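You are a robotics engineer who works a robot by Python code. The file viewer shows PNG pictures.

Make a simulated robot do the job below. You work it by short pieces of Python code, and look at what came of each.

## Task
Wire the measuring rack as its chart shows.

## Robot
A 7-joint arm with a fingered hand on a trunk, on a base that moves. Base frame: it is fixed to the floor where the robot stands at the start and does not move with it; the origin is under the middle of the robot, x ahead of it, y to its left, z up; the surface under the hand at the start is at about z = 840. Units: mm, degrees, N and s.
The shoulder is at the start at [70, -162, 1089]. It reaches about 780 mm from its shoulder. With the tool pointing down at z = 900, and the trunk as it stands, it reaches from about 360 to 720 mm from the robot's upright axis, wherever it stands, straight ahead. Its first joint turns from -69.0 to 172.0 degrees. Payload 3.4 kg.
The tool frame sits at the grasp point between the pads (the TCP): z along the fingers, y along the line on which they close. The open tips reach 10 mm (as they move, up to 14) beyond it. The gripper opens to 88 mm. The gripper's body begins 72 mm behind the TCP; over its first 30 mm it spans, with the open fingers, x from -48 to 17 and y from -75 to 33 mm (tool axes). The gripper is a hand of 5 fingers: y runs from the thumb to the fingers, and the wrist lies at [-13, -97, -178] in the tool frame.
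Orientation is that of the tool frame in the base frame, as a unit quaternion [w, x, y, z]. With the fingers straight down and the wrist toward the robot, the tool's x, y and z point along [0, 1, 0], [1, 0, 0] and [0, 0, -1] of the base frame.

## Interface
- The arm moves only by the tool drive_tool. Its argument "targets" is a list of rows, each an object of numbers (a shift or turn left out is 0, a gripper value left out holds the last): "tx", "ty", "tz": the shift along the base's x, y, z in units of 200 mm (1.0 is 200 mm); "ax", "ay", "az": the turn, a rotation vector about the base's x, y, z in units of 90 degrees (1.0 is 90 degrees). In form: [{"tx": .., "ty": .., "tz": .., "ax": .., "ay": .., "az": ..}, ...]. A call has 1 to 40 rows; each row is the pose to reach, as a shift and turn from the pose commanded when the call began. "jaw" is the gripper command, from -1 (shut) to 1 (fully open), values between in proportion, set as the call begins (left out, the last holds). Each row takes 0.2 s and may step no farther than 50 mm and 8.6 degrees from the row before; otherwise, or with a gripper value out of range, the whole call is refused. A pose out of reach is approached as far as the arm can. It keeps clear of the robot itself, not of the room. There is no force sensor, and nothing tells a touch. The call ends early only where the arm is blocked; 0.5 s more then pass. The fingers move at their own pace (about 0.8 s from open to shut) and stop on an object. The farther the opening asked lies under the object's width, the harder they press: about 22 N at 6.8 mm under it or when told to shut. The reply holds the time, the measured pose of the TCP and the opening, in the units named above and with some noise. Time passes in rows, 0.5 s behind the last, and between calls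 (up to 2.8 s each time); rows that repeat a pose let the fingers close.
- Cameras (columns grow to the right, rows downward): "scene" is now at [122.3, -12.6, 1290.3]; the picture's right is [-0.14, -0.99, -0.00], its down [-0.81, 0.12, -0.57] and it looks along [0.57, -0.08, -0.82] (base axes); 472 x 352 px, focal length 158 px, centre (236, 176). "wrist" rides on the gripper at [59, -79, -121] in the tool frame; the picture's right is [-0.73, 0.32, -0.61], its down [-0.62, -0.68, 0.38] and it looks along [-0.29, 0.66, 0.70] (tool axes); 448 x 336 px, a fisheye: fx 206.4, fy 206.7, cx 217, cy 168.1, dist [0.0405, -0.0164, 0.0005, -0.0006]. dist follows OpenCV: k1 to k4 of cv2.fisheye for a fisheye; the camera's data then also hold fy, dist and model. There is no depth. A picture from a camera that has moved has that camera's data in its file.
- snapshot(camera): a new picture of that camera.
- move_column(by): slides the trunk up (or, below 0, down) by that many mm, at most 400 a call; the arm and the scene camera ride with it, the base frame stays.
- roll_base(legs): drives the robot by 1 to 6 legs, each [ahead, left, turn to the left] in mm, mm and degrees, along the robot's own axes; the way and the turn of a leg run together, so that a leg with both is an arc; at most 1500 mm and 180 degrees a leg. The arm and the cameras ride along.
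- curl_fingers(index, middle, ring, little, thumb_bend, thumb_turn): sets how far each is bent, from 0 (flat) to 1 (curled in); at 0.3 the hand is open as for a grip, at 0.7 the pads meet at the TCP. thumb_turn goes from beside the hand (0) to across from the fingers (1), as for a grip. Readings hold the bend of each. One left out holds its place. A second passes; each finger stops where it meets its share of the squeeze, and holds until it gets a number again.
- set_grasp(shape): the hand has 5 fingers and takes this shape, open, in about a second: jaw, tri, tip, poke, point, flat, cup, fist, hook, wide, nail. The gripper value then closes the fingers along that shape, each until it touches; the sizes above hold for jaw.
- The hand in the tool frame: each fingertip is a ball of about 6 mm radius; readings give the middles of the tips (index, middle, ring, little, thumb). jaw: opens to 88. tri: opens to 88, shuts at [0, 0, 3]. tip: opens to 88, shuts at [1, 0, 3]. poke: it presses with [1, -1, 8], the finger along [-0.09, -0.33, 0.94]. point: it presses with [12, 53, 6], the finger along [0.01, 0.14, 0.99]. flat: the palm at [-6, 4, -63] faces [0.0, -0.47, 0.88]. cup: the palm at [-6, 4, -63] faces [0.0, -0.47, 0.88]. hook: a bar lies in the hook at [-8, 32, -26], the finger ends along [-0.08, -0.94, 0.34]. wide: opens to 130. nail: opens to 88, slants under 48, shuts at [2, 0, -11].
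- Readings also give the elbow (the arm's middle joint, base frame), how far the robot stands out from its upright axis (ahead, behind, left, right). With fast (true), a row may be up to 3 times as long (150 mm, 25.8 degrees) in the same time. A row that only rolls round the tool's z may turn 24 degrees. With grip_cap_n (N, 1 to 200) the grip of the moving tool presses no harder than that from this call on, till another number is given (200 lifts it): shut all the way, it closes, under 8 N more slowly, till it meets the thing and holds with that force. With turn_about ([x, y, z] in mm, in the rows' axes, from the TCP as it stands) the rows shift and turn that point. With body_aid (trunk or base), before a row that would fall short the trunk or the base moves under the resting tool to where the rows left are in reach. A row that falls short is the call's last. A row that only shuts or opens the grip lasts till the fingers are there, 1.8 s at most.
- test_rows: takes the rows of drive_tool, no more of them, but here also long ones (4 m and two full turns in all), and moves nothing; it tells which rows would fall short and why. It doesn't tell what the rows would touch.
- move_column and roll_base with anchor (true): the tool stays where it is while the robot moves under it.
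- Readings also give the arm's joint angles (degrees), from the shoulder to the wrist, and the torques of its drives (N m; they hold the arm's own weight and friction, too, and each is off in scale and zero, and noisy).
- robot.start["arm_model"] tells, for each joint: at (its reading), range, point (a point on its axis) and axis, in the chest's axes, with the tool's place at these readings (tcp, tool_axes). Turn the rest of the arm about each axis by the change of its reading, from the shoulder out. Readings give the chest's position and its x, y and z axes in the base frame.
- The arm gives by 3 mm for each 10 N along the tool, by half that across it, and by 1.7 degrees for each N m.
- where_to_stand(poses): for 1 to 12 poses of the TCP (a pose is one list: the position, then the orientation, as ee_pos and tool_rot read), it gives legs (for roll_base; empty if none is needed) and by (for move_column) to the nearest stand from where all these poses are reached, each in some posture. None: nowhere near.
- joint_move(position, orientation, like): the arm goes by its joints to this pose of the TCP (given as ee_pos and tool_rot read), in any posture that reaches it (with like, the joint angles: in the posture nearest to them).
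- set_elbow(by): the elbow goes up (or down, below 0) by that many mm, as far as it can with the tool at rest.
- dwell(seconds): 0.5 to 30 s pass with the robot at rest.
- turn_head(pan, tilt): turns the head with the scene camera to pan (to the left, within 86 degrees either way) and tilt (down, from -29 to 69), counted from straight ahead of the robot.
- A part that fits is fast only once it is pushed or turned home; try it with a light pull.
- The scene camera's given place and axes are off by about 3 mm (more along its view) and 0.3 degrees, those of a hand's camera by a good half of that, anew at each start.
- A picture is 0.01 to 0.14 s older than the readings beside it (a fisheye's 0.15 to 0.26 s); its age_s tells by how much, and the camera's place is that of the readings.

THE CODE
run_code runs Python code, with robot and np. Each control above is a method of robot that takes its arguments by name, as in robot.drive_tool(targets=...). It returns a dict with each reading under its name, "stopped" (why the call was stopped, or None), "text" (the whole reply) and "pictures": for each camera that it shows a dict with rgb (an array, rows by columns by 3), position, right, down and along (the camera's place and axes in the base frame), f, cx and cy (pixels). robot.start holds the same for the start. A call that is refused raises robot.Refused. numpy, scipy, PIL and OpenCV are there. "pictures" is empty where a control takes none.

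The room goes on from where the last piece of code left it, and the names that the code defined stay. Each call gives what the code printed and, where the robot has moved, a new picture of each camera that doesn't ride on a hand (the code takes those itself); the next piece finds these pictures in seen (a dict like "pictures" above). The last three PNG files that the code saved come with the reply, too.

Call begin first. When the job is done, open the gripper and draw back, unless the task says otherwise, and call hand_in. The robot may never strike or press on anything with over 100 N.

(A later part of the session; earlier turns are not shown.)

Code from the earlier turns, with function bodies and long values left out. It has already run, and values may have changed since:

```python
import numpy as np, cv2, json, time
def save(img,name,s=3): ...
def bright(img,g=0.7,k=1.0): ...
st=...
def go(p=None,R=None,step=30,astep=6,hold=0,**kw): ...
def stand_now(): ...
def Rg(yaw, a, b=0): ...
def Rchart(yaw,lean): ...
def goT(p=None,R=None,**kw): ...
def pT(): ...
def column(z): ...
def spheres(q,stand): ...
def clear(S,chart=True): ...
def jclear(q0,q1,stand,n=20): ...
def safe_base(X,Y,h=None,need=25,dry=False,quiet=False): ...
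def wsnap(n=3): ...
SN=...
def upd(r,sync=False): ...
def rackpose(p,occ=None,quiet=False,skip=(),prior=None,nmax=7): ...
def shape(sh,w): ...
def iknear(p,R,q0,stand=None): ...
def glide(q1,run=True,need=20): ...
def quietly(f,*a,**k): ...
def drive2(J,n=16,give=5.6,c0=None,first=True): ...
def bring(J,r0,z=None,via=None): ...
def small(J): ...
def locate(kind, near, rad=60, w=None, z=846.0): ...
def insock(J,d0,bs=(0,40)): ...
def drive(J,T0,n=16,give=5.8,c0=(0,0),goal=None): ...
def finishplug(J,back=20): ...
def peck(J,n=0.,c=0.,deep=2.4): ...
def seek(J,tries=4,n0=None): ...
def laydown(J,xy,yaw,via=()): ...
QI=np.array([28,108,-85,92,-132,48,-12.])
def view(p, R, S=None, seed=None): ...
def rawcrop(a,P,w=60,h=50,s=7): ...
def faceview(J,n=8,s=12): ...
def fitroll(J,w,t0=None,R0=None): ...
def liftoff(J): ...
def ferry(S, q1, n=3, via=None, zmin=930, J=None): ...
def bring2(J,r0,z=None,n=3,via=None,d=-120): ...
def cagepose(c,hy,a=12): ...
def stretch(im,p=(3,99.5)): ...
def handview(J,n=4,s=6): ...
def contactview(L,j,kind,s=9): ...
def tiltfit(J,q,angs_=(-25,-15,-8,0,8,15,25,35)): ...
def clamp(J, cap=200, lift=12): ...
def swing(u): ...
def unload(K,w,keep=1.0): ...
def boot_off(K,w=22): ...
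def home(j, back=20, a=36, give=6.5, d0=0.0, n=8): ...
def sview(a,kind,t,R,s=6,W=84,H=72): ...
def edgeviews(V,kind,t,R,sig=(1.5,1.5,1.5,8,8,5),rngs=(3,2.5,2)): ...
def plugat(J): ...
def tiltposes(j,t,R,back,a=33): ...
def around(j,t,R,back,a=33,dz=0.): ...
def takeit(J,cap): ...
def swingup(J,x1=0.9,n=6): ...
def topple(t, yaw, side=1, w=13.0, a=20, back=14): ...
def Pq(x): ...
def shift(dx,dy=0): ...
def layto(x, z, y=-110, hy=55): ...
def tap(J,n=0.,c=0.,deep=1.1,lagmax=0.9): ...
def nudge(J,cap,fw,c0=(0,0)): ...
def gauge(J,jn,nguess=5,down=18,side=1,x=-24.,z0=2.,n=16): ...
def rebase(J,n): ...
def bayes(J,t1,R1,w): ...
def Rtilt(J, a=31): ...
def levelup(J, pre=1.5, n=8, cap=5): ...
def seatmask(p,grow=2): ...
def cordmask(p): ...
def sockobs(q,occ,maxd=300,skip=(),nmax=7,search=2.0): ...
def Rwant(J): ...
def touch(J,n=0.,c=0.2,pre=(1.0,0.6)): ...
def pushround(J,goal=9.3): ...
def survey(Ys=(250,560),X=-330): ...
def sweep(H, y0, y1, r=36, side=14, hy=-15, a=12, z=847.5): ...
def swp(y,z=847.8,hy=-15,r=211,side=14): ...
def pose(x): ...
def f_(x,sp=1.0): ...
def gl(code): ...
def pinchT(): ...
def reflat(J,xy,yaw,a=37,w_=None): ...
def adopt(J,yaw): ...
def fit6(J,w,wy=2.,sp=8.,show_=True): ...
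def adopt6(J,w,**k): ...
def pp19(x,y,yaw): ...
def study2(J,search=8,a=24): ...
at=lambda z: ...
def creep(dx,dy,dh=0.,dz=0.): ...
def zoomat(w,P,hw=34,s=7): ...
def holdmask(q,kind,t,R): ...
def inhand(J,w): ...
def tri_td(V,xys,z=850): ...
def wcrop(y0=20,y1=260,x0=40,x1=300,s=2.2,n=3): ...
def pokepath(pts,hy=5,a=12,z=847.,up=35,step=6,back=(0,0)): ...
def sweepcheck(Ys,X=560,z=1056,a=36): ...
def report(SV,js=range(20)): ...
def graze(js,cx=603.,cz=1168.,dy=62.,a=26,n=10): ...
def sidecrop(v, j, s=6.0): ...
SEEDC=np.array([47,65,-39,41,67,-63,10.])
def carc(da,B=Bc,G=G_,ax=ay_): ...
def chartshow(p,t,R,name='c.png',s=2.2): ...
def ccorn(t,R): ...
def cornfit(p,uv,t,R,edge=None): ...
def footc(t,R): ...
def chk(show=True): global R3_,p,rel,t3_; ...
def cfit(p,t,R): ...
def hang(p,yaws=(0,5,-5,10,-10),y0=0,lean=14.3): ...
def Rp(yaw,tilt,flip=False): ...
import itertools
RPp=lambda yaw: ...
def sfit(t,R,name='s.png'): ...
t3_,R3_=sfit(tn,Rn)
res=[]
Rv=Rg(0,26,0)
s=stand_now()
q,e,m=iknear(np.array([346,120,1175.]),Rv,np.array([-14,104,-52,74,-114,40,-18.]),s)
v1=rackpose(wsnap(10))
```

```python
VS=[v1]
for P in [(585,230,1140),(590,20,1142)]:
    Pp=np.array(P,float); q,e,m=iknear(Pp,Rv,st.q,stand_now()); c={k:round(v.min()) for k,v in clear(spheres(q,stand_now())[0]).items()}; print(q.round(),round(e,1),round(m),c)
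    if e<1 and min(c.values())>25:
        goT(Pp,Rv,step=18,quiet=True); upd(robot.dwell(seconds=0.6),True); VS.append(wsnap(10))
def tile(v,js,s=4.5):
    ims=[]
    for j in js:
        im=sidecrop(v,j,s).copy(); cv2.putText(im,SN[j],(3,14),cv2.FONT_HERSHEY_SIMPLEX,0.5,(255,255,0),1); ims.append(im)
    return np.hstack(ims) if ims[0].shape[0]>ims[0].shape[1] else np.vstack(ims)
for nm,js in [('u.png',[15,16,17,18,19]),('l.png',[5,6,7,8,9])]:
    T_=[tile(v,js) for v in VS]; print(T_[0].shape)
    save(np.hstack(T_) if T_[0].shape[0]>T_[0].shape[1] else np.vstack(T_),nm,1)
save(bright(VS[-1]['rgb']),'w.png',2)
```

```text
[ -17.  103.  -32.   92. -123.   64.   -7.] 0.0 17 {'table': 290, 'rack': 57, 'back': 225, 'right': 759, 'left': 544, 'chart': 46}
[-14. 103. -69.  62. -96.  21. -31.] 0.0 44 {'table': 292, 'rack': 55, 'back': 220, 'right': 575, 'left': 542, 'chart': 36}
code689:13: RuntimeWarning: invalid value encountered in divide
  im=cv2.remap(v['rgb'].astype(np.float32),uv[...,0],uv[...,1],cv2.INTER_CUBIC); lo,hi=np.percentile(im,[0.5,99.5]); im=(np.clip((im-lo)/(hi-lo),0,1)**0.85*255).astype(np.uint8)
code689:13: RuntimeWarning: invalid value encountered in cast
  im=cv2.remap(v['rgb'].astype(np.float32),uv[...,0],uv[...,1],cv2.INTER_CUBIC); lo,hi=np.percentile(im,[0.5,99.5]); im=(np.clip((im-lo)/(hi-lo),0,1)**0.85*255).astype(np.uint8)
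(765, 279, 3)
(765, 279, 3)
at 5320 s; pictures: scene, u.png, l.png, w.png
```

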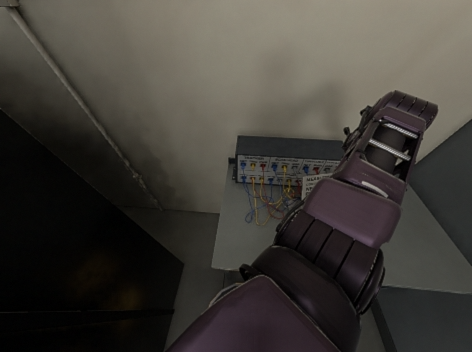

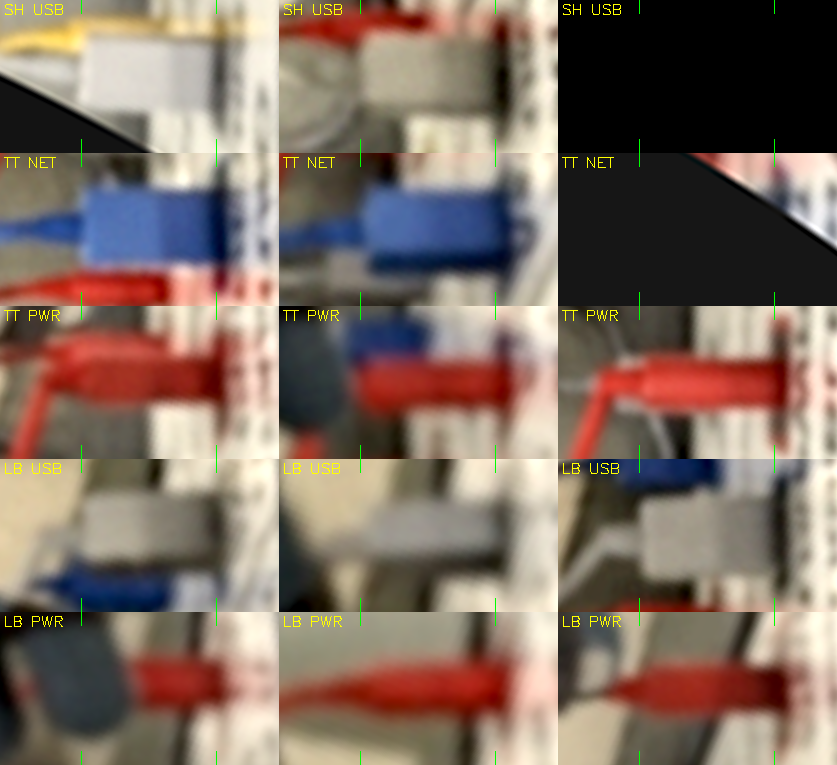

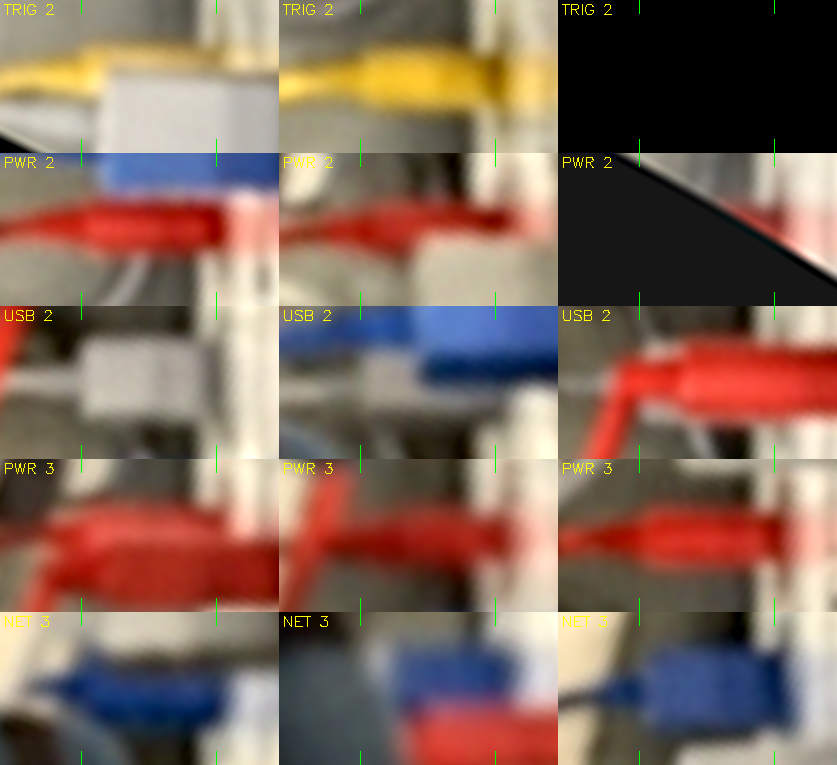

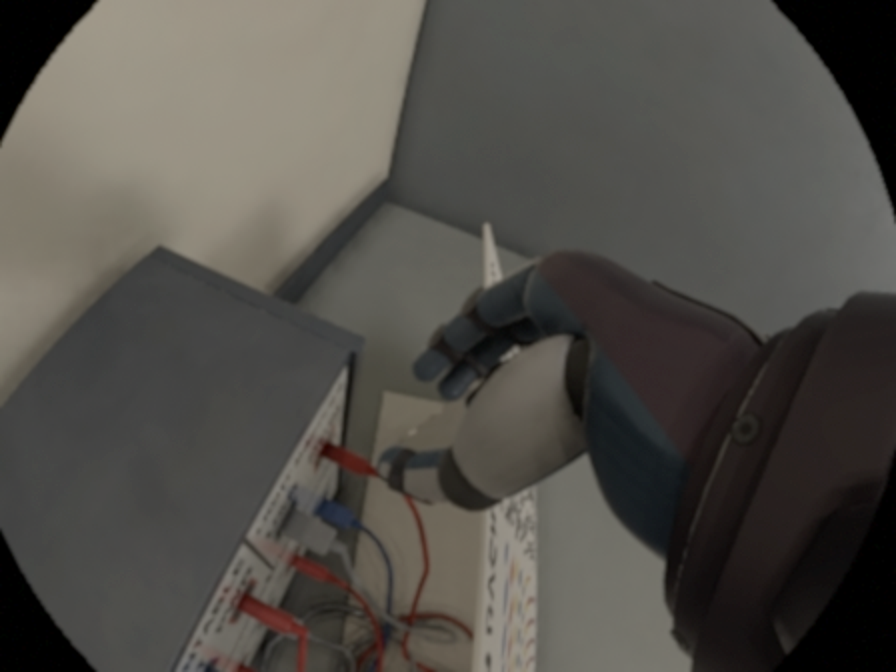

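```python
goT(np.array([590,170,1150.]),Rv,step=20,quiet=True)
VL=[]
safe_base(-80,660,50)
for P in [(595,300,1135),(595,400,1135),(590,470,1135)]:
    Pp=np.array(P,float); q,e,m=iknear(Pp,Rv,st.q,stand_now()); c={k:round(v.min()) for k,v in clear(spheres(q,stand_now())[0]).items()}; print(q.round(),round(e,1),round(m),c)
    if e<1 and min(c.values())>25:
        goT(Pp,Rv,step=18,quiet=True); upd(robot.dwell(seconds=0.6),True); VL.append(wsnap(10))
import warnings; warnings.simplefilter('ignore')
for nm,js in [('u.png',[10,11,12,13,14]),('l.png',[0,1,2,3,4])]:
    save(np.hstack([tile(v,js) for v in VL]),nm,1)
```

```text
base [-85.2 659.1  49.7]
t 5324.6 posT [ 590.7  381.3 1151.3] err [0. 0. 0.] rerr [0. 0. 0.] q [ -14  109  -47   88 -118   49   -9] elb [ 337  439 1512] w 31.4 chz 1436.6
[ -14.  105.  -58.   74. -113.   35.  -16.] 0.0 42 {'table': 285, 'rack': 47, 'back': 215, 'right': 855, 'left': 332, 'chart': 67}
[ -15.  104.  -40.   86. -121.   56.  -11.] 0.0 25 {'table': 285, 'rack': 47, 'back': 215, 'right': 955, 'left': 335, 'chart': 148}
[ -15.   94.  -21.   91. -129.   76.  -13.] 0.0 5 {'table': 285, 'rack': 50, 'back': 220, 'right': 959, 'left': 335, 'chart': 210}
at 5331 s; pictures: scene, u.png, l.png
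```

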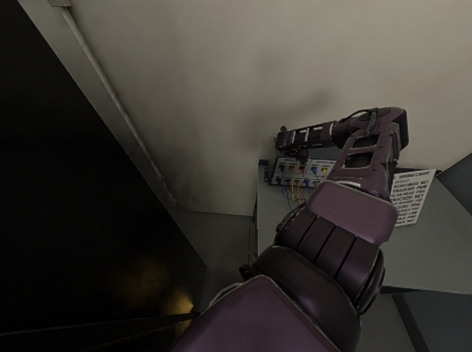

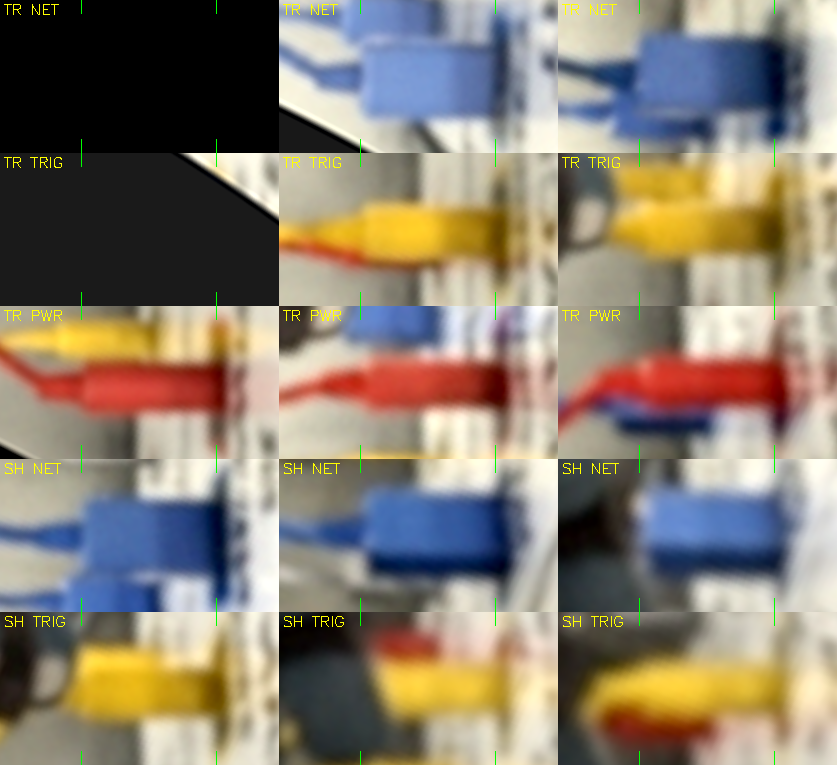

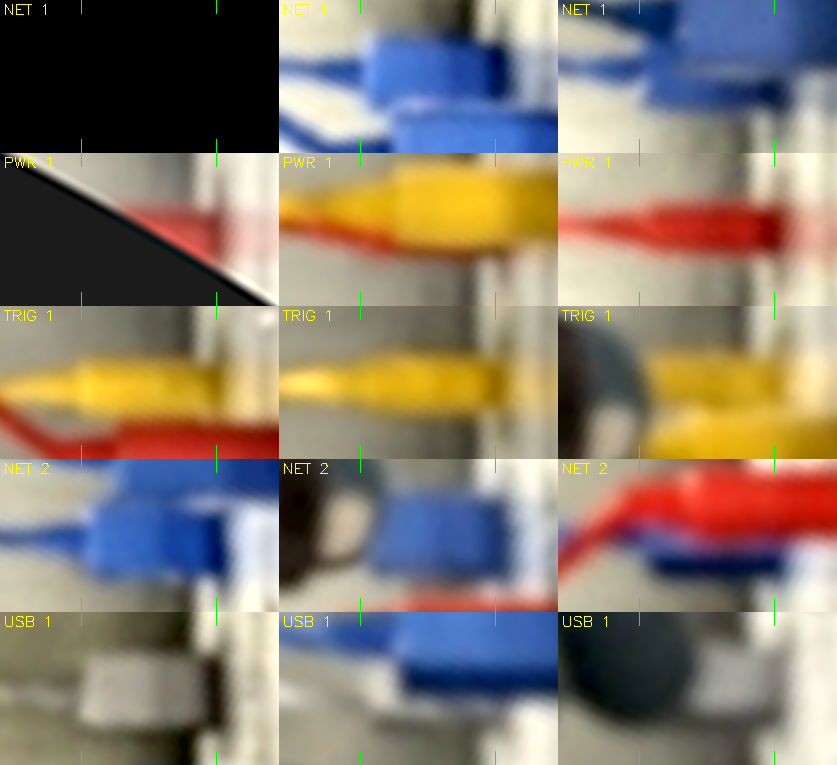

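```python
goT(np.array([560,380,1180.]),Rv,step=20,quiet=True)
safe_base(-330,660,50)
safe_base(-330,420,10)
go(hold=5,jaw=1.0,free=False)
print({k:round(v.min()) for k,v in clear(spheres(st.q,stand_now())[0]).items()})
upd(robot.turn_head(pan=-20,tilt=38),True)
upd(robot.dwell(seconds=3),True)
t3_,R3_=sfit(t3_,R3_)
```

```text
base [-329.   656.4   49.6]
t 5334.5 posT [ 308.2  377.2 1180.4] err [0. 0. 0.] rerr [0. 0. 0.] q [  -7  117  -56   99 -119   49   -3] elb [  75  439 1551] w 31.4 chz 1437.5
base [-332.7  428.6    9.7]
t 5338.0 posT [ -20.8 -198.5 1180.8] err [0. 0. 0.] rerr [0. 0. 0.] q [  -7  117  -56   99 -119   48   -3] elb [-160    5 1549] w 31.4 chz 1436.7
t 5339.9 posT [ -20.3 -198.9 1180.2] err [ 0.5 -0.3 -0.6] rerr [-0.   0.   0.1] q [  -7  117  -56   99 -119   48   -3] elb [-160    5 1549] w 83.4 chz 1436.0
{'table': 379, 'rack': 626, 'back': 777, 'right': 371, 'left': 662, 'chart': 541}
rms 0.079 front [402.1  -6.2 850.8] ypr [14.  30.1  0.1] foot rear [[536.0, 244.0, 851.0], [637.0, -164.0, 850.0]]
at 5344 s; pictures: scene, s.png
```

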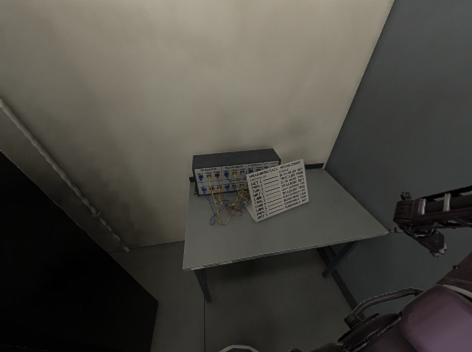

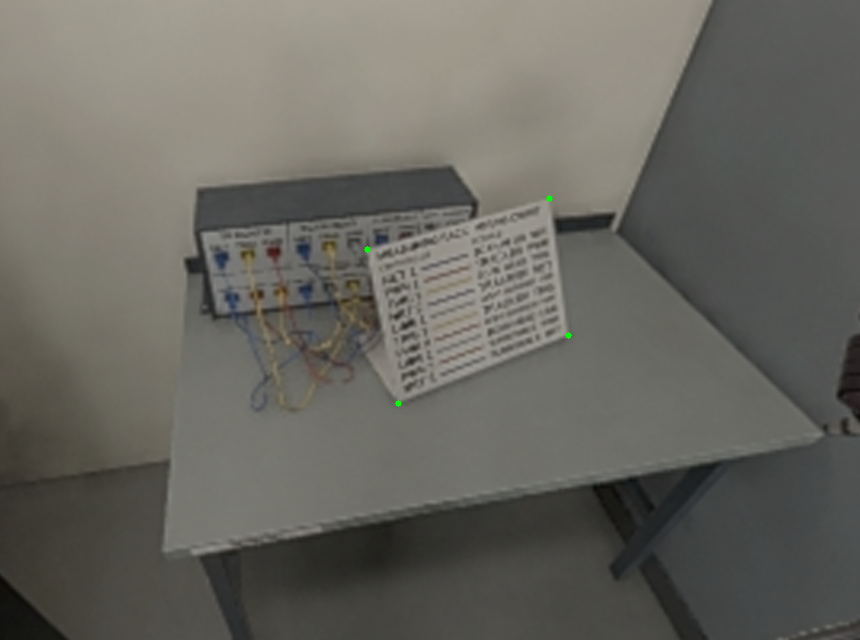

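Request:
hand_in()

```text
Handed in.
```

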